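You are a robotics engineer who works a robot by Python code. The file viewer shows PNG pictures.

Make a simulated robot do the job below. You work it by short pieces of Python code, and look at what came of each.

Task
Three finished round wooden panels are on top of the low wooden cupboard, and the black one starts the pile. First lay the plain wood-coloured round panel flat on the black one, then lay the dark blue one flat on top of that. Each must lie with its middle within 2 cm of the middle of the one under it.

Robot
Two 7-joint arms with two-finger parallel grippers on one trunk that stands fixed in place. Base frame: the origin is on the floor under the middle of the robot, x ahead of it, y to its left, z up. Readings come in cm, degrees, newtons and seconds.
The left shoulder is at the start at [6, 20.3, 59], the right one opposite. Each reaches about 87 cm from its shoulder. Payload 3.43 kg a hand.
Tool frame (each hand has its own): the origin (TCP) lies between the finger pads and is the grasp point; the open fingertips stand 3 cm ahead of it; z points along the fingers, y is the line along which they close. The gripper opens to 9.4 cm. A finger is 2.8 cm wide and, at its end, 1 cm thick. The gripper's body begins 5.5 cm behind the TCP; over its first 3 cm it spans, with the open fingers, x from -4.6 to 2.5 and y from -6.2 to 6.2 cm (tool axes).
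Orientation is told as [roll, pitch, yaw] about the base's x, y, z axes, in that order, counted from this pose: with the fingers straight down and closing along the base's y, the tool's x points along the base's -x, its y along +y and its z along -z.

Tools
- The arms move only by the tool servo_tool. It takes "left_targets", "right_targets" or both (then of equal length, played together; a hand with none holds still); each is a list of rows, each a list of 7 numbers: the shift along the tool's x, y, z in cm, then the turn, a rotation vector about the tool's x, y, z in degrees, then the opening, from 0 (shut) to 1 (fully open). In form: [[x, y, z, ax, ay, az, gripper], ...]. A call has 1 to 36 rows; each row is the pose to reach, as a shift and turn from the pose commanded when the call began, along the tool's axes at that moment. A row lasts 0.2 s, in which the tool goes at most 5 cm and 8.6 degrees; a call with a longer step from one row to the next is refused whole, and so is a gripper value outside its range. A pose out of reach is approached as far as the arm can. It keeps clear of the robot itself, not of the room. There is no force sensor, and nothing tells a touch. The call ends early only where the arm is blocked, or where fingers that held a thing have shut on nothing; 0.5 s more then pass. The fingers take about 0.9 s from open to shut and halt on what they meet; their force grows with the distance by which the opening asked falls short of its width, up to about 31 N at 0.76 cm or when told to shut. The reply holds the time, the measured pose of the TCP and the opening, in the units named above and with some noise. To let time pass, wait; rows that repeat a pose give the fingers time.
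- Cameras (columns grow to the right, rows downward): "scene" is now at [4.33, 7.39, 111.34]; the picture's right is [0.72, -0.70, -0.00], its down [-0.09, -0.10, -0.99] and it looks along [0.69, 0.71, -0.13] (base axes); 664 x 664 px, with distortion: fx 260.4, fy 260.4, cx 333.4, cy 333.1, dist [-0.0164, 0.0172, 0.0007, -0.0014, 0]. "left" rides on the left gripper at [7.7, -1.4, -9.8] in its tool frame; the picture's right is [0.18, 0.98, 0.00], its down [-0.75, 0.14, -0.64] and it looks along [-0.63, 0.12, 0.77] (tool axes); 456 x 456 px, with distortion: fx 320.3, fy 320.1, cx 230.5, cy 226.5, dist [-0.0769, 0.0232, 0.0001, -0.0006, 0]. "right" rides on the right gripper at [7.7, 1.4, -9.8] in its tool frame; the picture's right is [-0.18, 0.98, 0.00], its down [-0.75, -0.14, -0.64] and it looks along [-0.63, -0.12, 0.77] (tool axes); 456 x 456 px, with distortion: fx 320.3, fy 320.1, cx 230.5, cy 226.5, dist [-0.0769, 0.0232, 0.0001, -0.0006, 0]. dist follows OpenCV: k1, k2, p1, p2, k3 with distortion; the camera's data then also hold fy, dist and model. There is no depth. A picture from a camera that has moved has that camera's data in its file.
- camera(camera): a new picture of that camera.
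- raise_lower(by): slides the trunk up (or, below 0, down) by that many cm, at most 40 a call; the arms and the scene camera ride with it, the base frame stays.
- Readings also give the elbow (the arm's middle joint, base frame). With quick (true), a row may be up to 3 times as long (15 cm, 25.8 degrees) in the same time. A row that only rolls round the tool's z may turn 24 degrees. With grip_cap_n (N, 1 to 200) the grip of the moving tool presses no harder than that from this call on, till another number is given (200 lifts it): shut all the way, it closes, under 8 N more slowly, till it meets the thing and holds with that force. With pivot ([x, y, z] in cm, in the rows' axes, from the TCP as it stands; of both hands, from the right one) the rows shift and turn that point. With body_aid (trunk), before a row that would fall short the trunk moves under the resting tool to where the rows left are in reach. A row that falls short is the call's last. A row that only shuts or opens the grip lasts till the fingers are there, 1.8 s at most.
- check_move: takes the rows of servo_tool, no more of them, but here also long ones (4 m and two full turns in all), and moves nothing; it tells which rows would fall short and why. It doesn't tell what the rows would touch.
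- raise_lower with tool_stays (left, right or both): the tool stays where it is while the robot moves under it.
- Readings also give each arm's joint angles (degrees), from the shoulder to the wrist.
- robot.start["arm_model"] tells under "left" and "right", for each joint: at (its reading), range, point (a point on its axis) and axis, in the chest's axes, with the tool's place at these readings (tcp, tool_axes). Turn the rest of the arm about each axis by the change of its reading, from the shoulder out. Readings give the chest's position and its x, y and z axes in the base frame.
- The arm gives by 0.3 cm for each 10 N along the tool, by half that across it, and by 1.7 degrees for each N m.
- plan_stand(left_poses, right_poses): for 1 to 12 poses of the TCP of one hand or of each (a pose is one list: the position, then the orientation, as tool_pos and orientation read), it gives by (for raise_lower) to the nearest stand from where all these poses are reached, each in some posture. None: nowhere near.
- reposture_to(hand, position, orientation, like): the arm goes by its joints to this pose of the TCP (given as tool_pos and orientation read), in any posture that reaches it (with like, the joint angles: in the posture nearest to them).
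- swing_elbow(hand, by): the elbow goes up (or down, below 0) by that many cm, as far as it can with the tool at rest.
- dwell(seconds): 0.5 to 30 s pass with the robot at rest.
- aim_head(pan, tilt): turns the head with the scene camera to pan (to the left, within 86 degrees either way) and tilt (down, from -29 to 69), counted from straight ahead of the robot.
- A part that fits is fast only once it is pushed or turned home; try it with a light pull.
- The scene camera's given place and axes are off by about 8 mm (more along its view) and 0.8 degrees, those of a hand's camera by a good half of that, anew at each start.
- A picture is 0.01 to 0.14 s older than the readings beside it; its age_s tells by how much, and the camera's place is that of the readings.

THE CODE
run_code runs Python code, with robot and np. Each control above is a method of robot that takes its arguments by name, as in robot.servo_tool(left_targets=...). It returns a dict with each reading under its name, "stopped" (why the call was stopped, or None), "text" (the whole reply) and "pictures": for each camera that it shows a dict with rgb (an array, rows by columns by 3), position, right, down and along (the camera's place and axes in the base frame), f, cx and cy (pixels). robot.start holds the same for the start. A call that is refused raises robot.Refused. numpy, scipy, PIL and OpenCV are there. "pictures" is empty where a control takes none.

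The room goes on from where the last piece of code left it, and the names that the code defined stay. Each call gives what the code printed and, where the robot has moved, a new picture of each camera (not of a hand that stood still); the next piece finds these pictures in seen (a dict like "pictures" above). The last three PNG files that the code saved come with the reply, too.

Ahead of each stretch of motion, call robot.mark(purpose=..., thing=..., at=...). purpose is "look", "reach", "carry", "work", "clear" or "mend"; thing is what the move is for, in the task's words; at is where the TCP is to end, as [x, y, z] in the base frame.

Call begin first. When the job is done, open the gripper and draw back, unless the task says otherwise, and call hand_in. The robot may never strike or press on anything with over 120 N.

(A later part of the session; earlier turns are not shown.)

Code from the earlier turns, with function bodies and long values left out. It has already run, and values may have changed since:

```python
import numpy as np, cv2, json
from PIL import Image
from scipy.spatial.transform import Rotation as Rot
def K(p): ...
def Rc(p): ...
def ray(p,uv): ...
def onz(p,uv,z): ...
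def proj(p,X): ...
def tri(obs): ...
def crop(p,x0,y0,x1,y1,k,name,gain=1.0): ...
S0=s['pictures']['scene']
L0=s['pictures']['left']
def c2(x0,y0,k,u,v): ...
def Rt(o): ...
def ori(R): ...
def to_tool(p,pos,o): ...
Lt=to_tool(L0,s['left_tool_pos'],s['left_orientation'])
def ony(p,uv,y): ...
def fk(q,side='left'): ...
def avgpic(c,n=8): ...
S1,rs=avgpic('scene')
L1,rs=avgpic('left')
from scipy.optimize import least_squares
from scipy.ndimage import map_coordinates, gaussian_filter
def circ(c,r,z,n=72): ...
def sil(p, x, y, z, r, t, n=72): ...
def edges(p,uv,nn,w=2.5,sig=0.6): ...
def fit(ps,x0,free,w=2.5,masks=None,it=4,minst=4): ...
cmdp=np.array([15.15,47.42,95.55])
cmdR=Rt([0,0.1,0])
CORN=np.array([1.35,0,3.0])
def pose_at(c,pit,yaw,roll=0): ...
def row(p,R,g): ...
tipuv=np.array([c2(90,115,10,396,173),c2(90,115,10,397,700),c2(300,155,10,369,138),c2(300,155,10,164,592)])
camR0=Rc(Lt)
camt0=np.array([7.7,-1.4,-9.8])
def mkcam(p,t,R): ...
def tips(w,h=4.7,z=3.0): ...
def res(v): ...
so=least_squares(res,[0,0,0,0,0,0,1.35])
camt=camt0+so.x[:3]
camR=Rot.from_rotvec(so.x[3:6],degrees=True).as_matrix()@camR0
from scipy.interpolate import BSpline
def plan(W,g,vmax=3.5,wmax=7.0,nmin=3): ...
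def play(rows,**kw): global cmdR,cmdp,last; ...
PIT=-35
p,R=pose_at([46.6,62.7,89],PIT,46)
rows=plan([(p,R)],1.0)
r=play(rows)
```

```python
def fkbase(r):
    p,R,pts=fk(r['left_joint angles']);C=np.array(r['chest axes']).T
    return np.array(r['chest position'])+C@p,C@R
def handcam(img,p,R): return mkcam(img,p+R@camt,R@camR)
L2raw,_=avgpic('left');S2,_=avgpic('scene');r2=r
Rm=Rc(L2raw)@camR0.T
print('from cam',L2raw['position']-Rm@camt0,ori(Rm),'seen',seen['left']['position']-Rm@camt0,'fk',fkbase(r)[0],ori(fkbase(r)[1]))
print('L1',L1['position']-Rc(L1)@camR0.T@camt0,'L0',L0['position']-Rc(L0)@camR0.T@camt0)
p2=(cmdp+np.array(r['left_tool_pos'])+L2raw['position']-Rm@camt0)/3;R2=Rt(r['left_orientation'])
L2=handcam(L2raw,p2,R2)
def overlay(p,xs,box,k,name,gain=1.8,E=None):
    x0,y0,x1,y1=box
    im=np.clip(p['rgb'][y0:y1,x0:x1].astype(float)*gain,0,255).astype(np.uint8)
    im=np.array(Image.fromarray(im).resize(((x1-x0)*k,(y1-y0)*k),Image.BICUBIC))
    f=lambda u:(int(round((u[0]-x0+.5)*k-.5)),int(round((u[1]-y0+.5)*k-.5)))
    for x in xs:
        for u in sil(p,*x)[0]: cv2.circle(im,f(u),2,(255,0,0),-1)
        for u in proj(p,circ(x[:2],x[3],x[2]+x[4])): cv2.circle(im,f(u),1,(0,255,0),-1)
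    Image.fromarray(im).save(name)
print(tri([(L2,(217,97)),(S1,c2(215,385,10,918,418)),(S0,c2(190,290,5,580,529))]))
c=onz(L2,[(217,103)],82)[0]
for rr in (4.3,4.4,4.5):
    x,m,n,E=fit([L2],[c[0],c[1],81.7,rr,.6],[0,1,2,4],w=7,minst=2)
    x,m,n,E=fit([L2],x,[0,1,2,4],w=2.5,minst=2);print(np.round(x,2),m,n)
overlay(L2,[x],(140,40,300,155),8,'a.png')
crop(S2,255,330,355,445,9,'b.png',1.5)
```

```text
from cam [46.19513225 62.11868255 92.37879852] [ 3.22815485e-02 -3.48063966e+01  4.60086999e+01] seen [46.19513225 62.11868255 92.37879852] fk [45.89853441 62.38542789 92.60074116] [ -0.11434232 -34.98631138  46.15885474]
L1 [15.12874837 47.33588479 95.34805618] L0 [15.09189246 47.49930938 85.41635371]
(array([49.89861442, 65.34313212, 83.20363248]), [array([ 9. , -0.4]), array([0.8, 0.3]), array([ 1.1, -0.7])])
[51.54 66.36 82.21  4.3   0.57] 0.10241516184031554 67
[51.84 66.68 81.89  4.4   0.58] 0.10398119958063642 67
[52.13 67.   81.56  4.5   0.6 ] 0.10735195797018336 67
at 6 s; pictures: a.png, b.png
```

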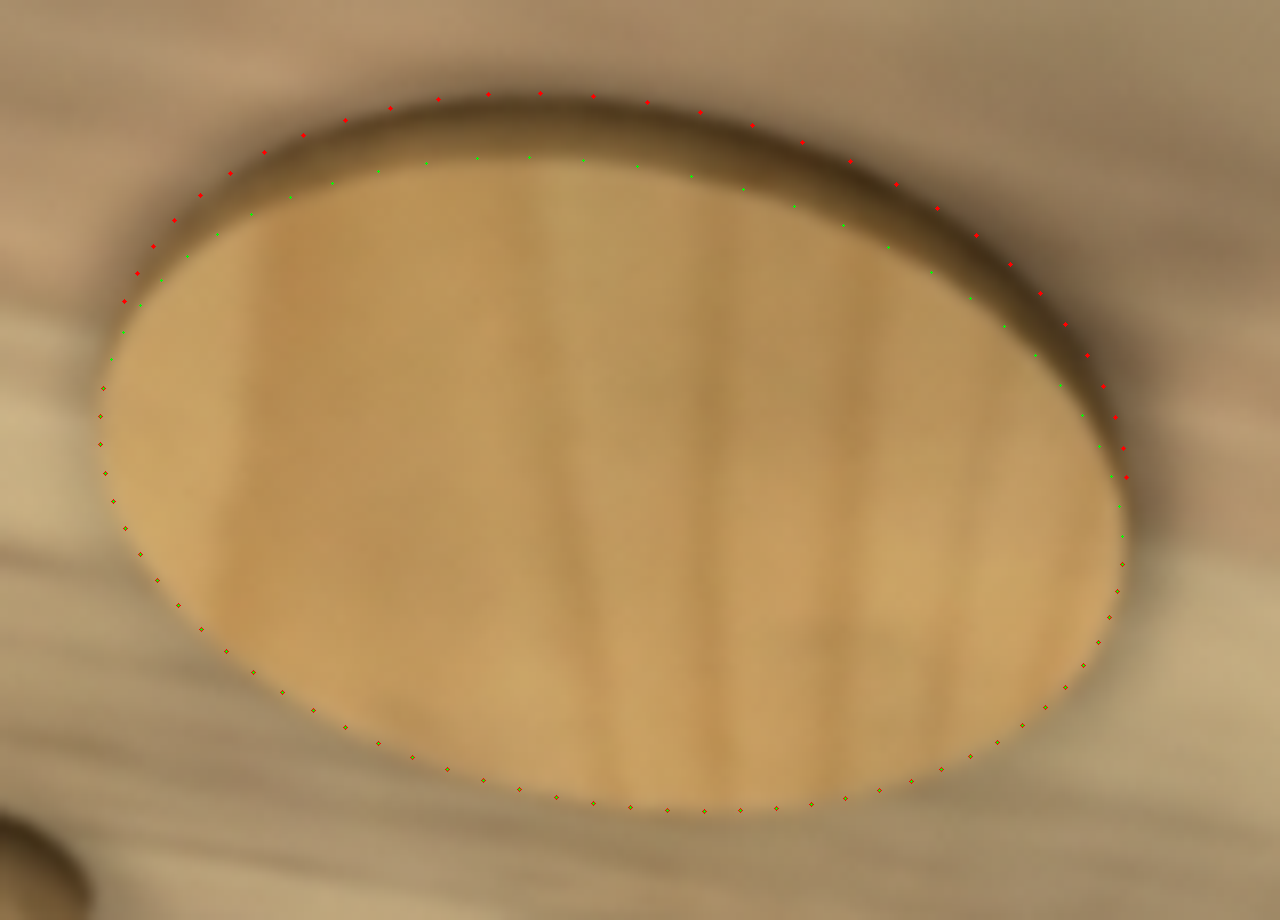

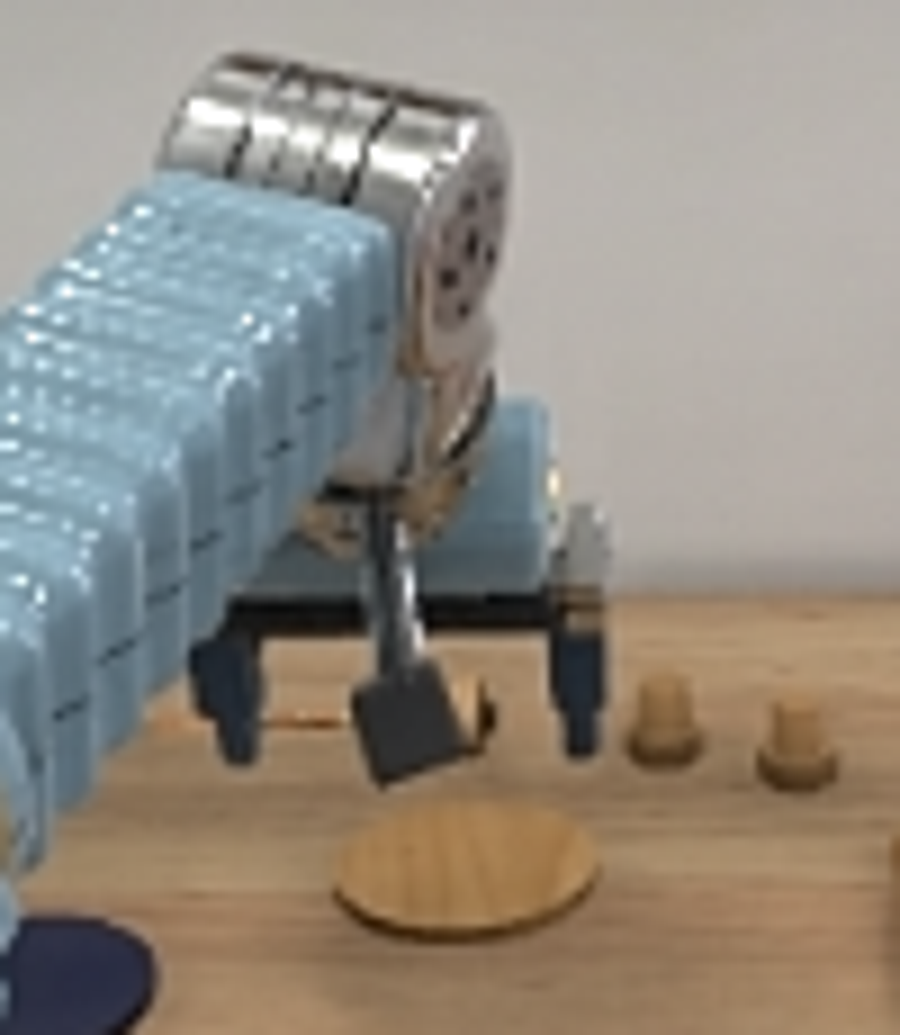

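```python
cmd2=cmdp.copy()
p,R=pose_at([51.85,66.65,83.5],PIT,46)
rows=plan([pose_at([50.8,65.6,86],PIT,46),(p,R)],1.0,vmax=3)
robot.mark(purpose="reach",thing="plain wood-coloured round panel",at=[float(v) for v in p])
r=play(rows)
def grab(r):
    raw,_=avgpic('left');Rm=Rc(raw)@camR0.T;pc=raw['position']-Rm@camt0;pf,Rf=fkbase(r)
    print('cmd',np.round(cmdp,2),'read',r['left_tool_pos'],'cam',np.round(pc,2),'fk',np.round(pf,2))
    print('ori',r['left_orientation'],np.round(ori(Rm),2),np.round(ori(Rf),2))
    p=(cmdp+np.array(r['left_tool_pos'])+pc)/3;R=Rt(r['left_orientation'])
    return handcam(raw,p,R),p,R
L3,p3,R3=grab(r);r3=r;cmd3=cmdp.copy()
for rr in (4.3,4.4,4.5):
    x,m,n,E=fit([L3],[51.84,66.68,81.89,rr,.58],[0,1,2],w=7,minst=2)
    x,m,n,E=fit([L3],x,[0,1,2,4],w=2.5,minst=2);print(np.round(x,2),m,n)
overlay(L3,[x],(105,85,365,215),5,'a.png')
```

```text
time: 7.4
left_tool_pos: [51.21, 66.37, 87.0]
left_orientation: [0.0, -34.7, 46.2]
left_gripper_width: 9.4
left_joint angles: [57.5, 24.7, 48.1, 48.7, -50.7, 71.9, 19.9]
left_elbow: [17.16, 42.39, 92.92]
right_tool_pos: [42.38, -20.24, 95.68]
right_orientation: [0.0, 0.1, 0.0]
right_gripper_width: 9.43
right_joint angles: [1.7, 12.1, 34.0, 65.0, -25.9, 113.8, 23.6]
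right_elbow: [16.18, -30.08, 100.36]
left joints allow a turn about the tool's z of: [190.0, -160.0]
trunk travel left (down, up): [-24.5, 0.5]
chest position: [0.2, 0.12, 68.94]
chest axes: [[1.0, 0.0, -0.0022], [0.0, 1.0, -0.0011], [0.0022, 0.0011, 1.0]]
head pan, tilt: [45.7, 7.6]
stopped None cmd [51.42 66.21 86.73] [  0. -35.  46.]
cmd [51.42 66.21 86.73] read [51.21, 66.37, 87.0] cam [51.37 66.25 86.77] fk [51.22 66.3  87.08]
ori [0.0, -34.7, 46.2] [-1.000e-02 -3.482e+01  4.598e+01] [ -0.16 -34.85  46.11]
[51.06 65.84 84.82  4.3  -1.61] 0.842972370329222 25
[51.66 66.76 81.86  4.4   1.12] 0.6222809317480573 23
[51.6  66.5  82.35  4.5   0.67] 0.7633155731178085 25
at 7 s; pictures: scene, left, a.png
```

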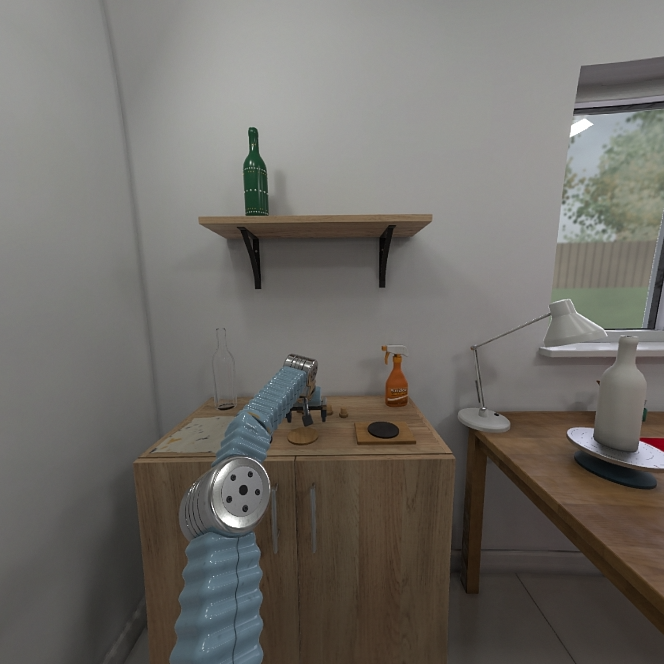

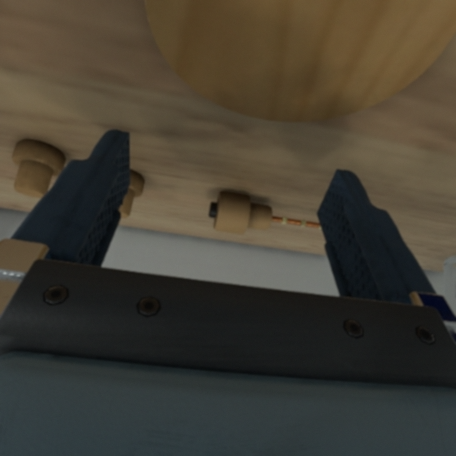

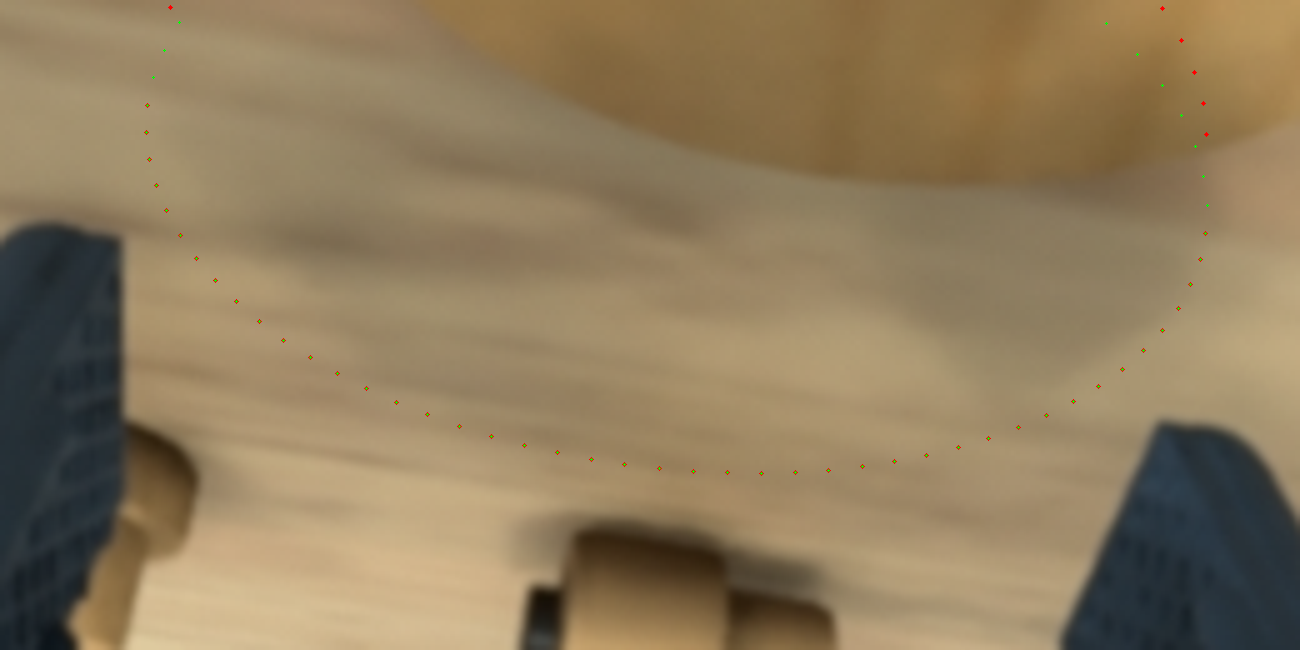

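```python
S3,_=avgpic('scene')
P=onz(L3,[(146,10),(160,52),(200,94),(250,116),(300,121),(360,111),(420,78),(450,45)],82.47)
so=least_squares(lambda v:np.linalg.norm(P[:,:2]-v[:2],axis=1)-v[2],[47,63,4.4]);print(so.x,so.fun)
inside=lambda e:(e>4).all(1)&(e<451).all(1)
for rr in (4.3,4.4,4.5):
    x,m,n,E=fit([L3],[so.x[0],so.x[1],81.89,rr,.58],[0,1,2],w=8,minst=1.5,masks=[inside])
    x,m,n,E=fit([L3],x,[0,1,2],w=2.5,minst=1.5,masks=[inside]);print(np.round(x,2),m,n)
overlay(L3,[x],(0,0,456,260),3,'a.png')
crop(S3,215,385,425,470,7,'b.png',1.4)
crop(L2,0,0,456,260,3,'c.png',1.8)
```

```text
[47.38557708 63.23620404  4.50409666] [-0.03184251  0.02867959  0.0243541  -0.00244377 -0.04803878  0.0170397
  0.03191853 -0.01966687]
[47.37 63.06 82.15  4.3   0.58] 0.10136623503687694 39
[47.44 63.21 81.97  4.4   0.58] 0.10621156193564786 39
[47.52 63.36 81.78  4.5   0.58] 0.10778871048117533 39
at 7 s; pictures: a.png, b.png, c.png
```

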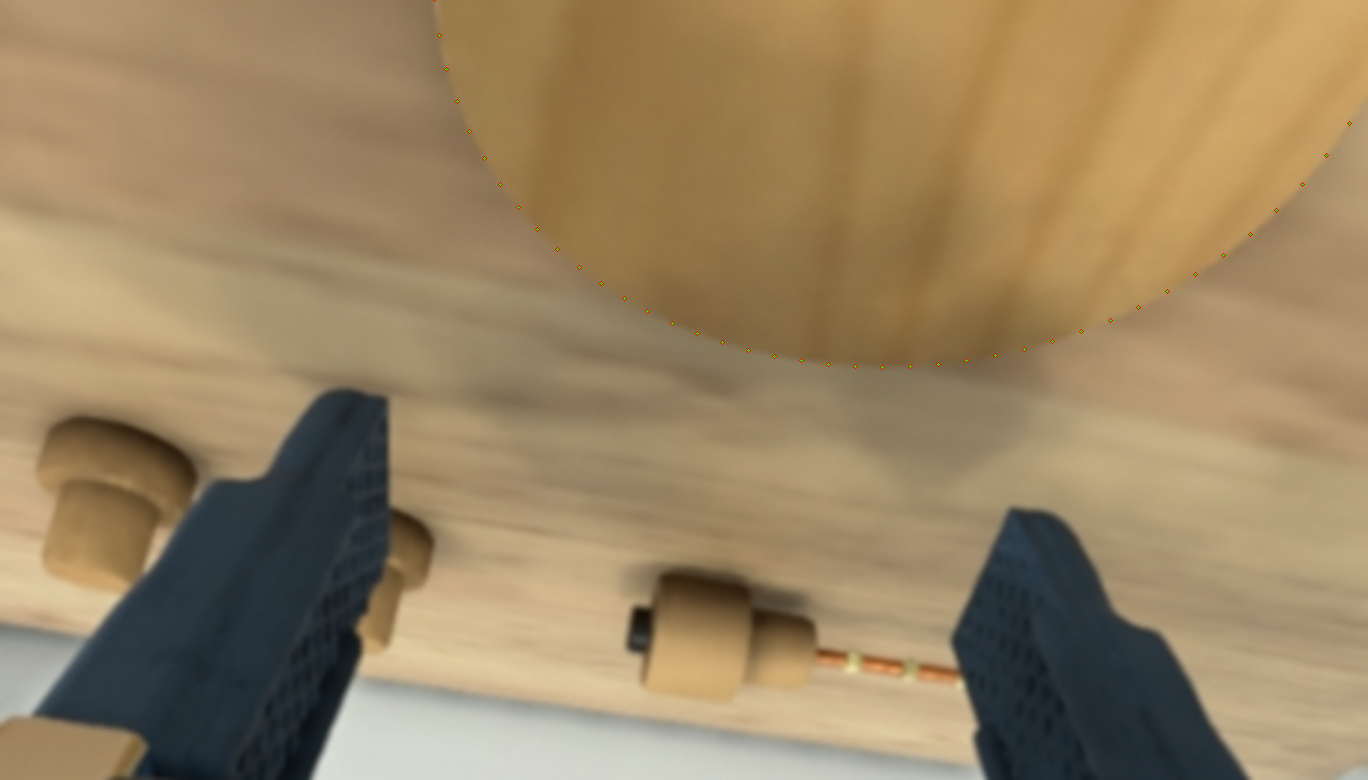

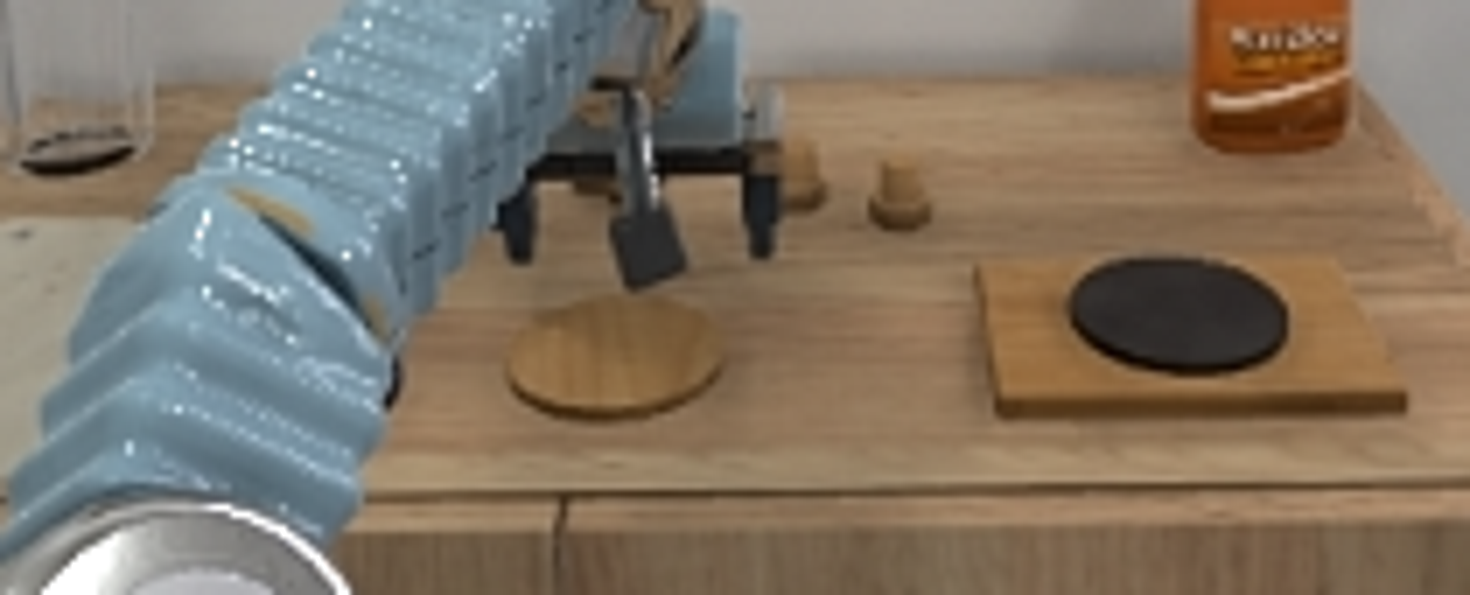

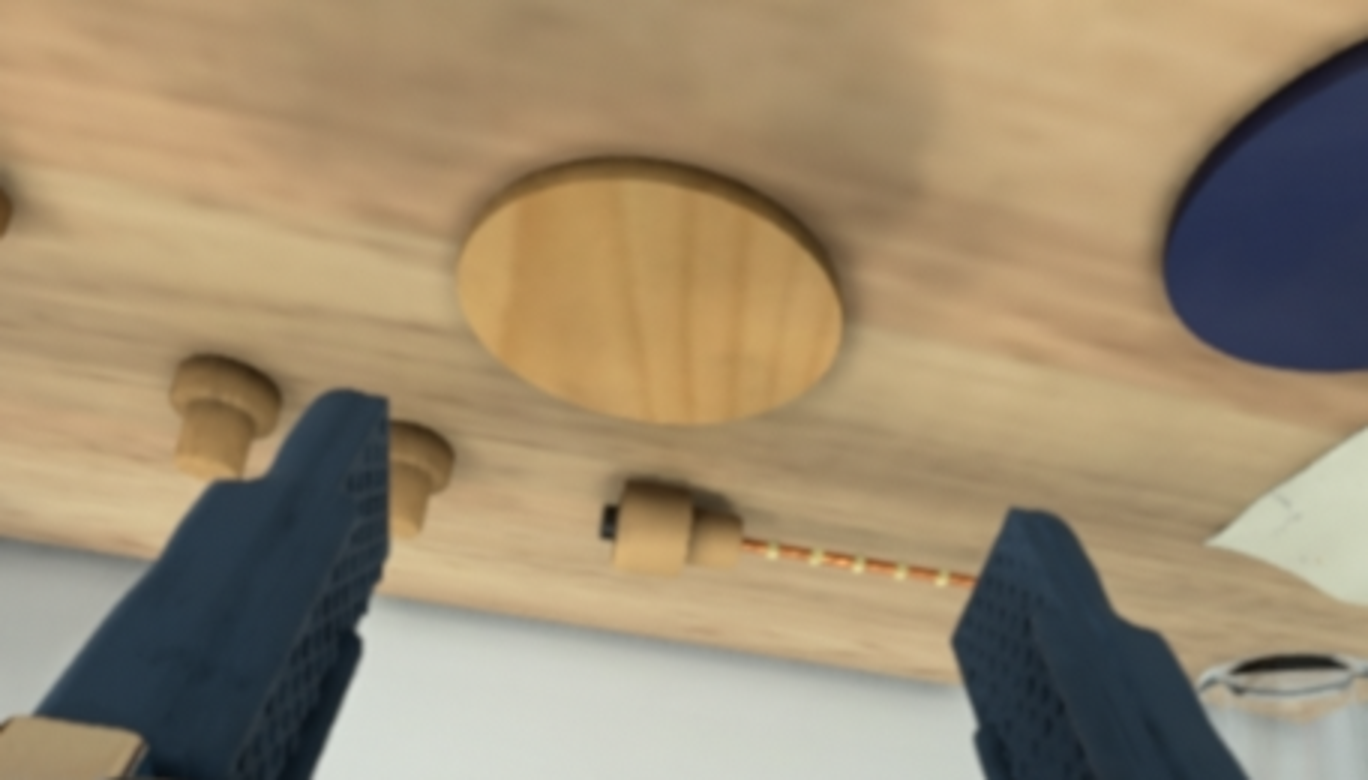

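```python
off=np.array([-0.08,0.03,0.11])
p,R=pose_at(np.array([47.41,63.15,83.4])-off,PIT,46)
rows=plan([(p,R)],1.0,vmax=2.5)
robot.mark(purpose="reach",thing="plain wood-coloured round panel",at=[float(v) for v in p])
r=play(rows)
L4,p4,R4=grab(r);r4=r;cmd4=cmdp.copy();S4,_=avgpic('scene')
for rr in (4.3,4.4,4.5):
    x,m,n,E=fit([L4],[47.44,63.21,81.97,rr,.58],[0,1,2],w=7,minst=1.5)
    x,m,n,E=fit([L4],x,[0,1,2,4],w=2.5,minst=1.5);print(np.round(x,2),m,n)
overlay(L4,[x],(105,65,365,215),5,'a.png')
print('corner',p4+R4@CORN)
crop(S4,270,390,340,460,14,'b.png',1.4)
```

```text
time: 8.5
left_tool_pos: [46.84, 62.64, 86.64]
left_orientation: [-0.3, -35.0, 46.0]
left_gripper_width: 9.4
left_joint angles: [71.6, 10.3, 49.9, 69.9, -38.6, 61.5, 21.7]
left_elbow: [11.3, 38.49, 97.92]
right_tool_pos: [42.38, -20.25, 95.68]
right_orientation: [0.0, 0.1, 0.0]
right_gripper_width: 9.43
right_joint angles: [1.6, 12.2, 34.0, 65.0, -25.9, 113.9, 23.6]
right_elbow: [16.06, -29.8, 100.62]
left joints allow a turn about the tool's z of: [200.0, -150.0]
trunk travel left (down, up): [-24.5, 0.5]
chest position: [0.18, 0.1, 68.94]
chest axes: [[1.0, -0.0001, -0.0018], [0.0001, 1.0, -0.0008], [0.0018, 0.0008, 1.0]]
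head pan, tilt: [45.7, 7.6]
stopped None cmd [47.06 62.68 86.52] [  0. -35.  46.]
cmd [47.06 62.68 86.52] read [46.84, 62.64, 86.64] cam [46.88 62.51 86.61] fk [46.85 62.57 86.9 ]
ori [-0.3, -35.0, 46.0] [  0.06 -34.98  45.96] [ -0.13 -35.08  46.  ]
[47.05 62.78 82.14  4.3   0.48] 0.1799396737593923 68
[47.22 63.01 81.95  4.4   0.49] 0.1923687887308122 68
[47.39 63.24 81.75  4.5   0.5 ] 0.1960407474347026 68
corner [47.36457016 63.04163487 83.36048562]
at 9 s; pictures: scene, left, a.png, b.png
```

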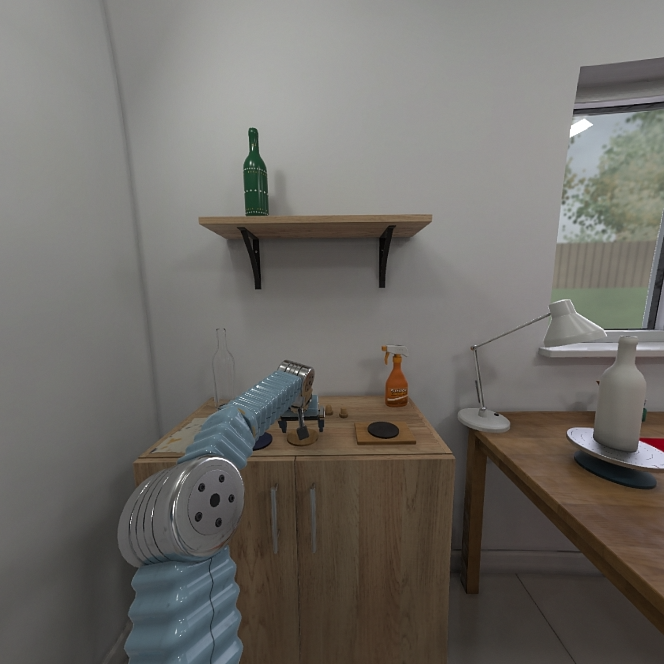

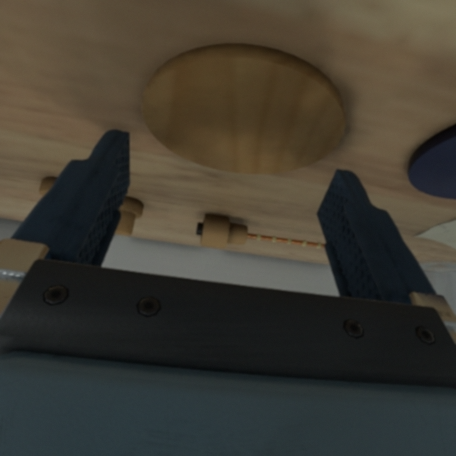

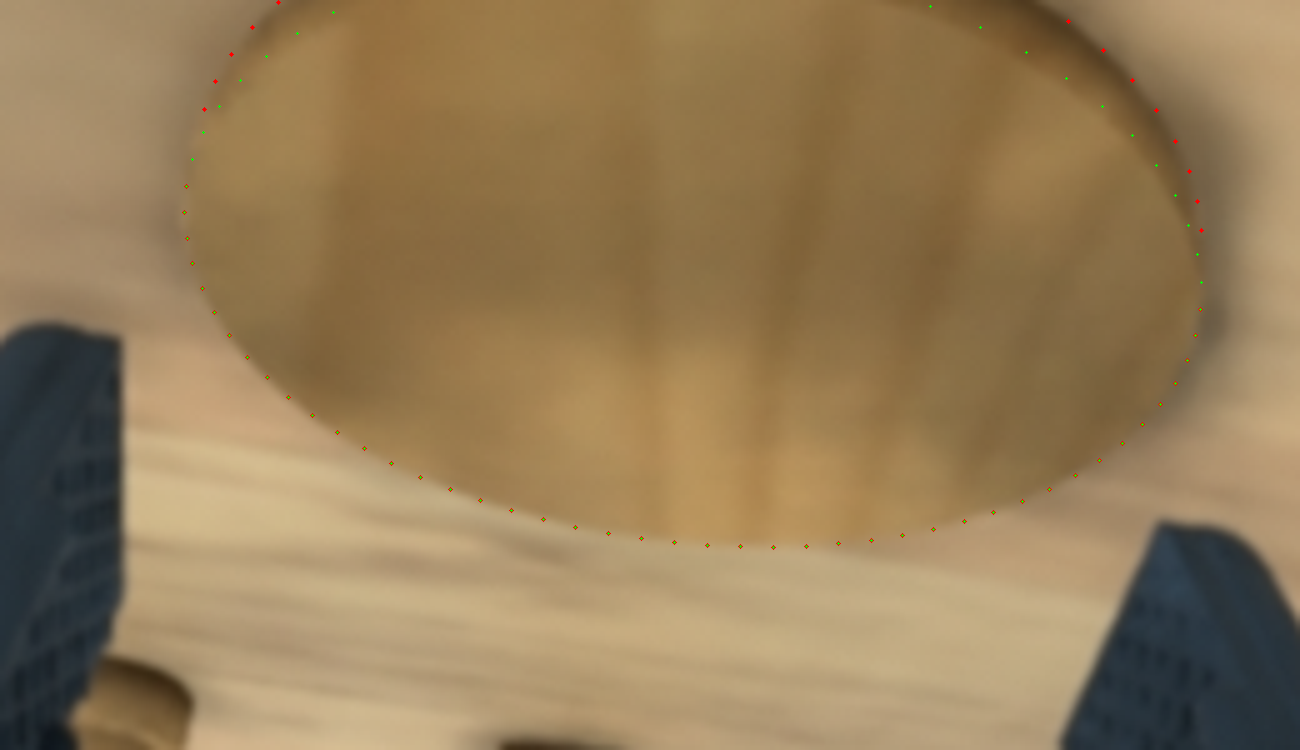

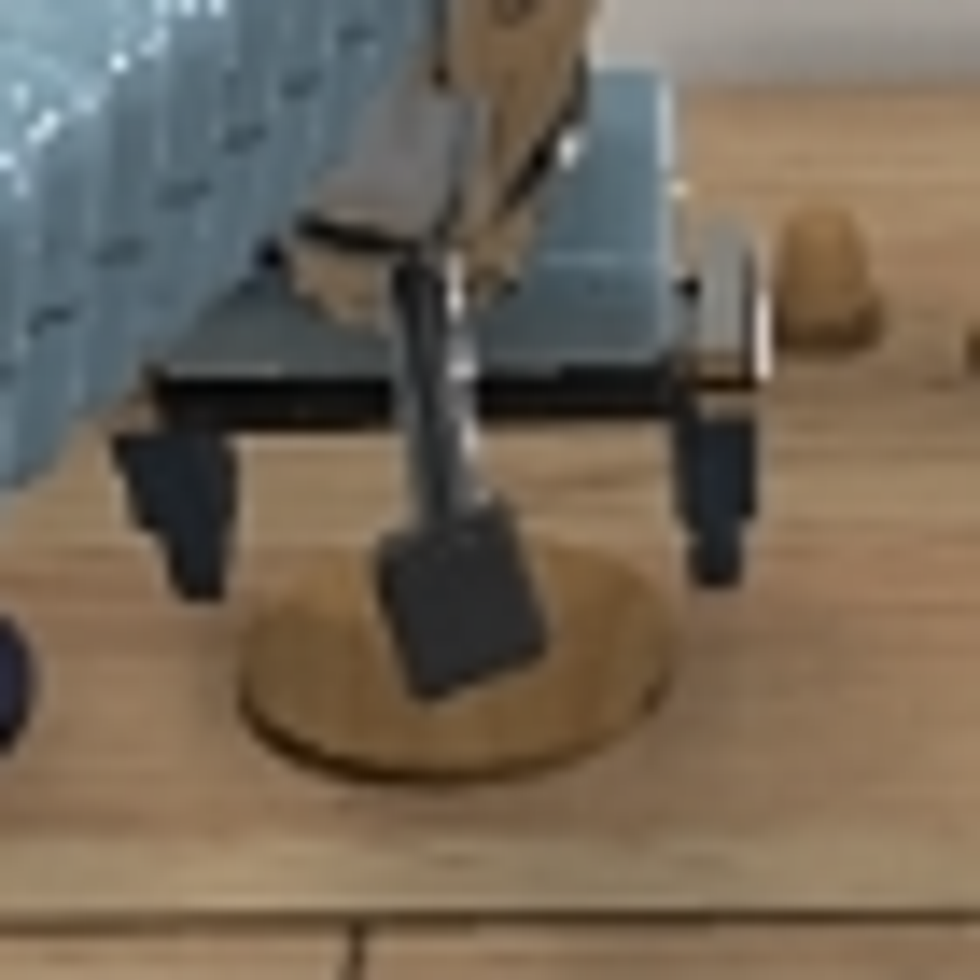

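```python
def fit2(p,x0,free,freerot=(),w=2.5,mask=None,it=4,minst=1.0,sig=1.0,usebottom=True):
    """top rim (whole) and near bottom rim; optional turn of the camera about its own place"""
    x=np.array(x0,float);rot=np.zeros(3);fr=list(freerot)
    def cam(rot): return mkcam(p,p['position'],Rot.from_rotvec(rot,degrees=True).as_matrix()@Rc(p))
    def model(x,rot):
        c=cam(rot);a=sil(c,x[0],x[1],x[2]+x[4],x[3],0,144);b=sil(c,x[0],x[1],x[2],x[3],0,144)
        return np.r_[a[0],b[0]],np.r_[a[1],b[1]],a,b
    for _ in range(it):
        uv,nn,a,b=model(x,rot);sep=np.abs(np.einsum('ij,ij->i',a[0]-b[0],a[1]))
        e,st=edges(p,uv,nn,w,sig);ok=(st>minst)&np.r_[(~a[2])|(sep>5),b[2]&(sep>5)&usebottom]&inside(e)
        if mask is not None: ok&=mask(e)
        def res(v):
            y=x.copy();y[free]=v[:len(free)];ro=rot.copy();ro[fr]=v[len(free):]-10
            return np.einsum('ij,ij->i',model(y,ro)[0]-e,nn)[ok]
        so=least_squares(res,np.r_[x[free],rot[fr]+10],loss='cauchy',f_scale=0.4,diff_step=1e-5);x[free]=so.x[:len(free)];rot[fr]=so.x[len(free):]-10
    return x,rot,np.median(np.abs(so.fun)),len(so.fun),cam(rot)
for L,x0 in ((L2,[51.84,66.68,81.89,4.4,.58]),(L4,[47.22,63.01,81.9,4.4,.55])):
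    for fr in ((),(0,1)):
        x,rot,m,n,c=fit2(L,x0,[0,1,2,4],fr,w=3);print(np.round(x,3),np.round(rot,2),round(m,2),n,'cam h',c['position'][2]-x[2])
overlay(c,[x],(105,30,365,200),5,'a.png',2.2)
Q=Rot.from_rotvec(rot,degrees=True).as_matrix();cc=c['position']+Q@(p4+R4@CORN-c['position']);print('corner',cc,'disc-corner',x[:3]-cc)
print(proj(S4,p4+tips(1.35)[[0,2]]@R4.T),c2(270,390,14,692,589),c2(270,390,14,224,603))
```

```text
[51.825 66.665 81.892  4.4    0.583] [0. 0. 0.] 0.1 162 cam h 14.235957891483324
[51.788 66.703 81.925  4.4    0.583] [0.2  0.11 0.  ] 0.1 163 cam h 14.202871042139222
[47.26  63.077 81.856  4.4    0.561] [0. 0. 0.] 0.3 162 cam h 8.511183034327985
[47.253 63.102 81.978  4.4    0.564] [ 0.45 -0.15  0.  ] 0.11 162 cam h 8.389601258898693
corner [47.38224213 63.09651674 83.45946738] disc-corner [-0.12929463  0.00566704 -1.48163966]
[[321.63363439 432.02061395]
 [288.70085089 432.22425961]] (318.9642857142857, 431.60714285714283) (285.5357142857143, 432.60714285714283)
at 9 s; pictures: a.png
```

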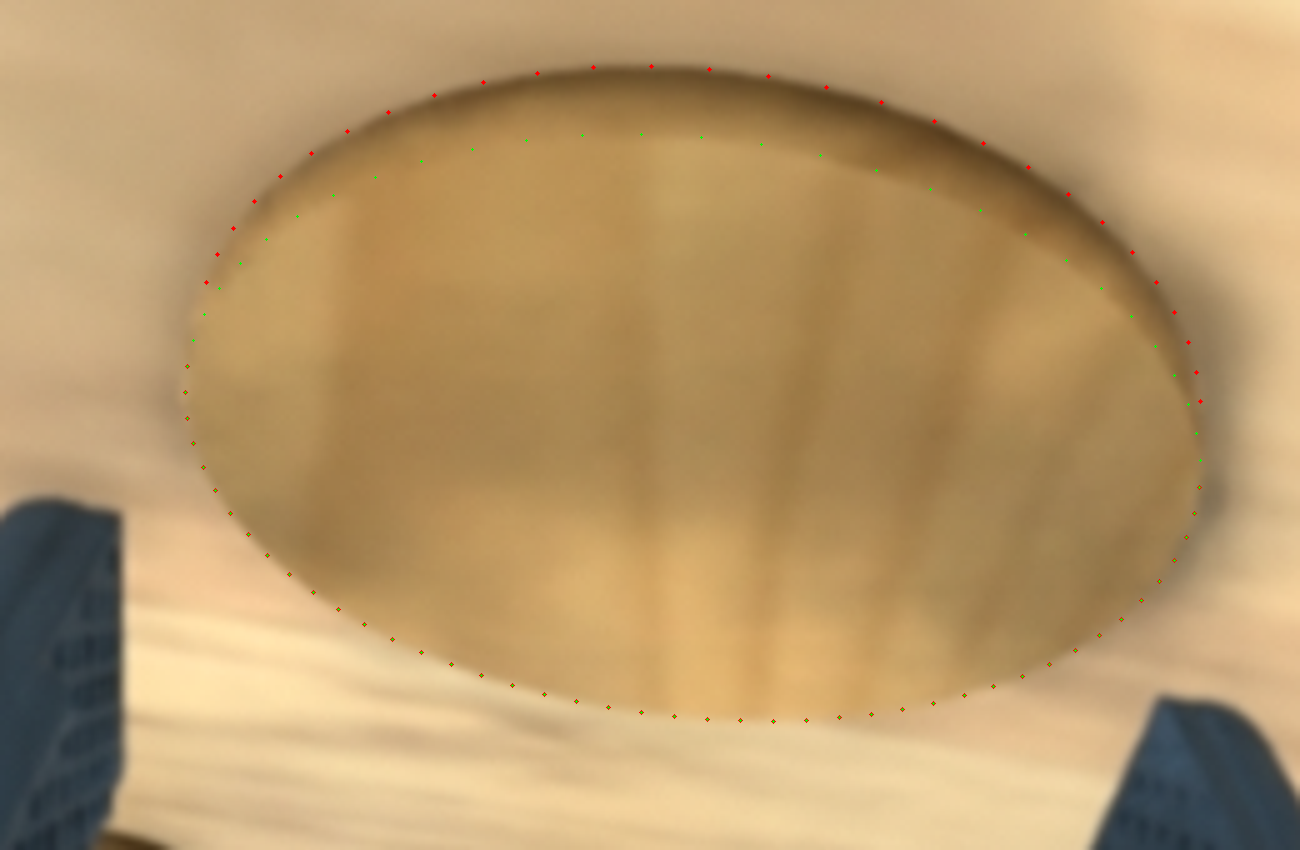

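```python
p=cmdp+[-0.12,0.01,-1.38]
robot.mark(purpose="reach",thing="plain wood-coloured round panel",at=[float(v) for v in p])
r=play(plan([(p,cmdR)],1.0))
L5,p5,R5=grab(r);S5,_=avgpic('scene')
fm=np.zeros((456,456),np.uint8)
cv2.fillPoly(fm,[np.array([(132,128),(105,126),(85,157),(66,158),(0,238),(0,456),(456,456),(456,305),(436,292),(388,208),(372,202),(355,168),(335,166),(314,214),(338,294),(103,264),(122,216),(133,186)])],1)
fm=cv2.dilate(fm,np.ones((5,5),np.uint8))
nofing=lambda e: fm[np.clip(e[:,1].astype(int),0,455),np.clip(e[:,0].astype(int),0,455)]==0
def rel(L,p,R,x0,w0=7,mask=nofing,free=[0,1,2]):
    x,m,n,E=fit([L],x0,[0,1,2],w=w0,minst=1.5,masks=[lambda e:mask(e)&inside(e)])
    x,rot,m,n,c=fit2(L,x,free,(0,1),w=3,mask=mask)
    Q=Rot.from_rotvec(rot,degrees=True).as_matrix();cc=c['position']+Q@(p+R@CORN-c['position']);d=x[:3]-cc
    f=-R[:,0].copy();f[2]=0;f/=np.linalg.norm(f)
    print(np.round(x,3),'rot',np.round(rot,2),round(m,2),n,'disc-corner',np.round(d,2),'fwd,lat',round(d@f,2),round(d@R[:,1],2))
    return x,c,d
x,c,d=rel(L5,p5,R5,[47.25,63.08,81.9,4.4,.57])
overlay(c,[x],(95,60,375,230),5,'a.png',2.4)
crop(S5,270,390,340,460,14,'b.png',1.4)
```

```text
time: 9.6
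left_tool_pos: [46.78, 62.71, 85.33]
left_orientation: [0.1, -34.9, 46.0]
left_gripper_width: 9.4
left_joint angles: [72.5, 10.0, 49.2, 72.5, -38.2, 59.0, 22.1]
left_elbow: [11.14, 38.42, 98.12]
right_tool_pos: [42.37, -20.25, 95.68]
right_orientation: [0.0, 0.1, 0.0]
right_gripper_width: 9.43
right_joint angles: [1.7, 12.2, 34.0, 65.0, -25.9, 113.9, 23.6]
right_elbow: [16.24, -29.83, 100.52]
left joints allow a turn about the tool's z of: [200.0, -150.0]
trunk travel left (down, up): [-24.5, 0.5]
chest position: [0.18, 0.1, 68.94]
chest axes: [[1.0, 0.0, -0.0019], [0.0, 1.0, -0.0009], [0.0019, 0.0009, 1.0]]
head pan, tilt: [45.7, 7.6]
stopped None cmd [46.94 62.69 85.14] [  0. -35.  46.]
cmd [46.94 62.69 85.14] read [46.78, 62.71, 85.33] cam [46.93 62.71 85.27] fk [46.74 62.78 85.44]
ori [0.1, -34.9, 46.0] [  0.   -34.85  45.98] [-3.000e-02 -3.491e+01  4.606e+01]
[47.288 63.053 82.008  4.4    0.57 ] rot [ 0.23 -0.32  0.  ] 0.1 153 disc-corner [-0.05 -0.12 -0.09] fwd,lat -0.12 -0.05
at 10 s; pictures: scene, left, a.png, b.png
```

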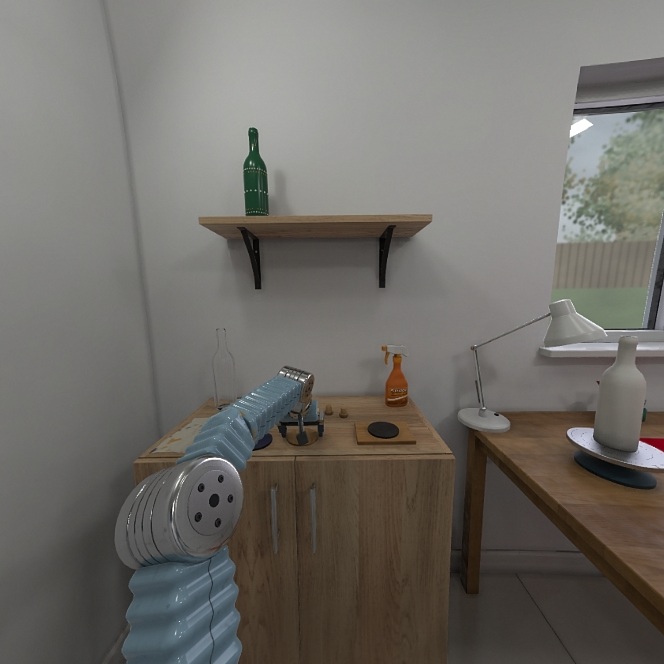

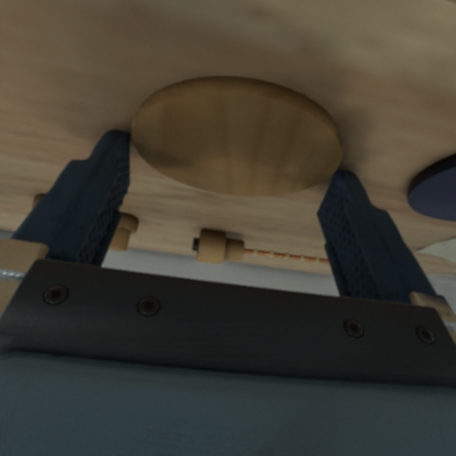

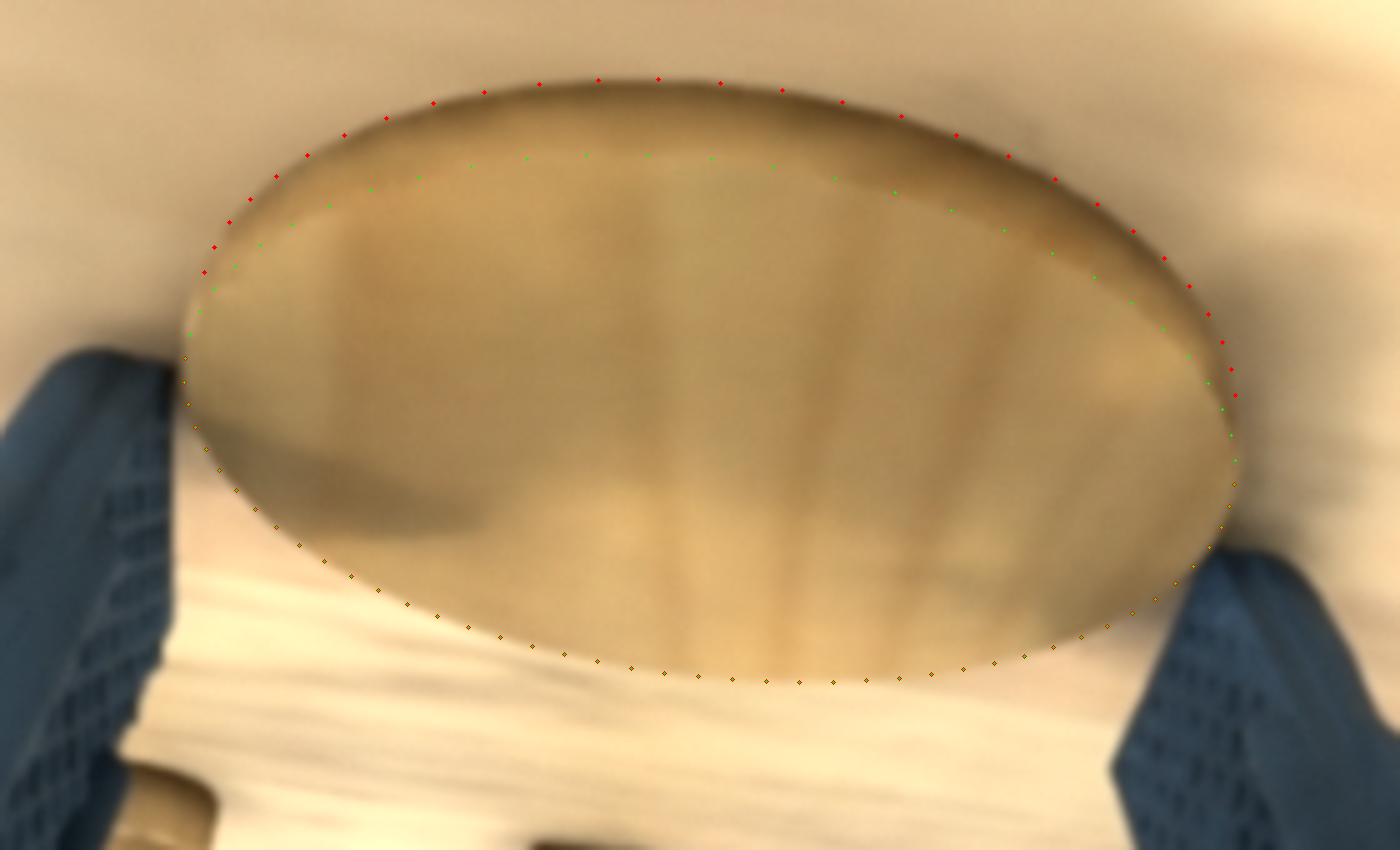

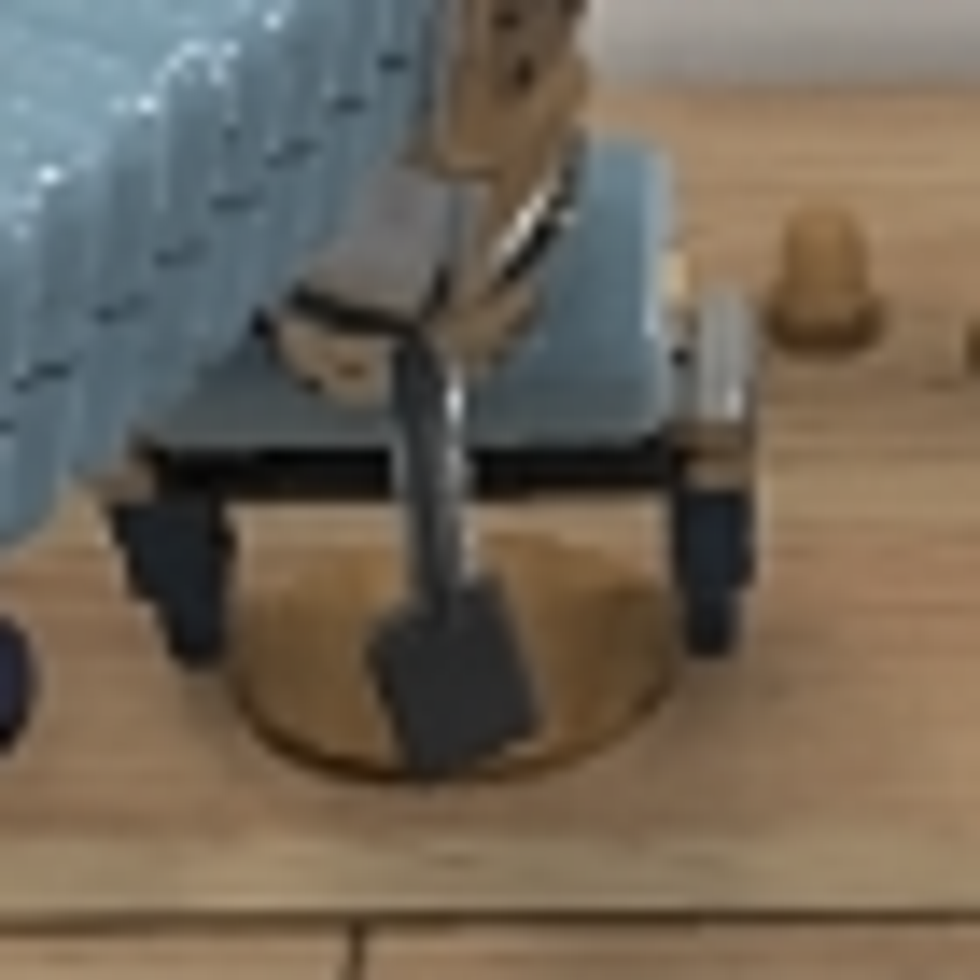

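```python
r=play([[0,0,0,0,0,0,0.0]],grip_cap_n=15)
L6,p6,R6=grab(r)
x,c,d=rel(L6,p6,R6,[47.29,63.05,81.95,4.4,.57])
overlay(c,[x],(95,60,375,230),5,'a.png',2.4)
cmd_grasp1=cmdp.copy()
```

```text
time: 10.4
left_tool_pos: [46.83, 62.73, 85.34]
left_orientation: [0.0, -35.1, 46.1]
left_gripper_width: 8.81
left_joint angles: [72.4, 10.1, 49.2, 72.5, -38.4, 58.9, 22.3]
left_elbow: [11.5, 38.61, 97.78]
right_tool_pos: [42.38, -20.25, 95.68]
right_orientation: [0.0, 0.1, 0.0]
right_gripper_width: 9.43
right_joint angles: [1.7, 12.2, 34.0, 65.0, -25.9, 113.9, 23.6]
right_elbow: [16.16, -29.89, 100.41]
left joints allow a turn about the tool's z of: [200.0, -150.0]
trunk travel left (down, up): [-24.5, 0.5]
chest position: [0.18, 0.1, 68.94]
chest axes: [[1.0, 0.0, -0.0019], [0.0, 1.0, -0.0009], [0.0019, 0.0009, 1.0]]
head pan, tilt: [45.7, 7.6]
stopped None cmd [46.94 62.69 85.14] [  0. -35.  46.]
cmd [46.94 62.69 85.14] read [46.83, 62.73, 85.34] cam [46.9  62.62 85.13] fk [46.82 62.79 85.41]
ori [0.0, -35.1, 46.1] [ -0.1  -34.9   46.12] [ -0.07 -35.    46.12]
[47.225 63.087 81.974  4.4    0.57 ] rot [ 0.33 -0.29  0.  ] 0.1 155 disc-corner [-0.13 -0.08 -0.1 ] fwd,lat -0.15 0.04
at 10 s; pictures: scene, left, a.png
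```

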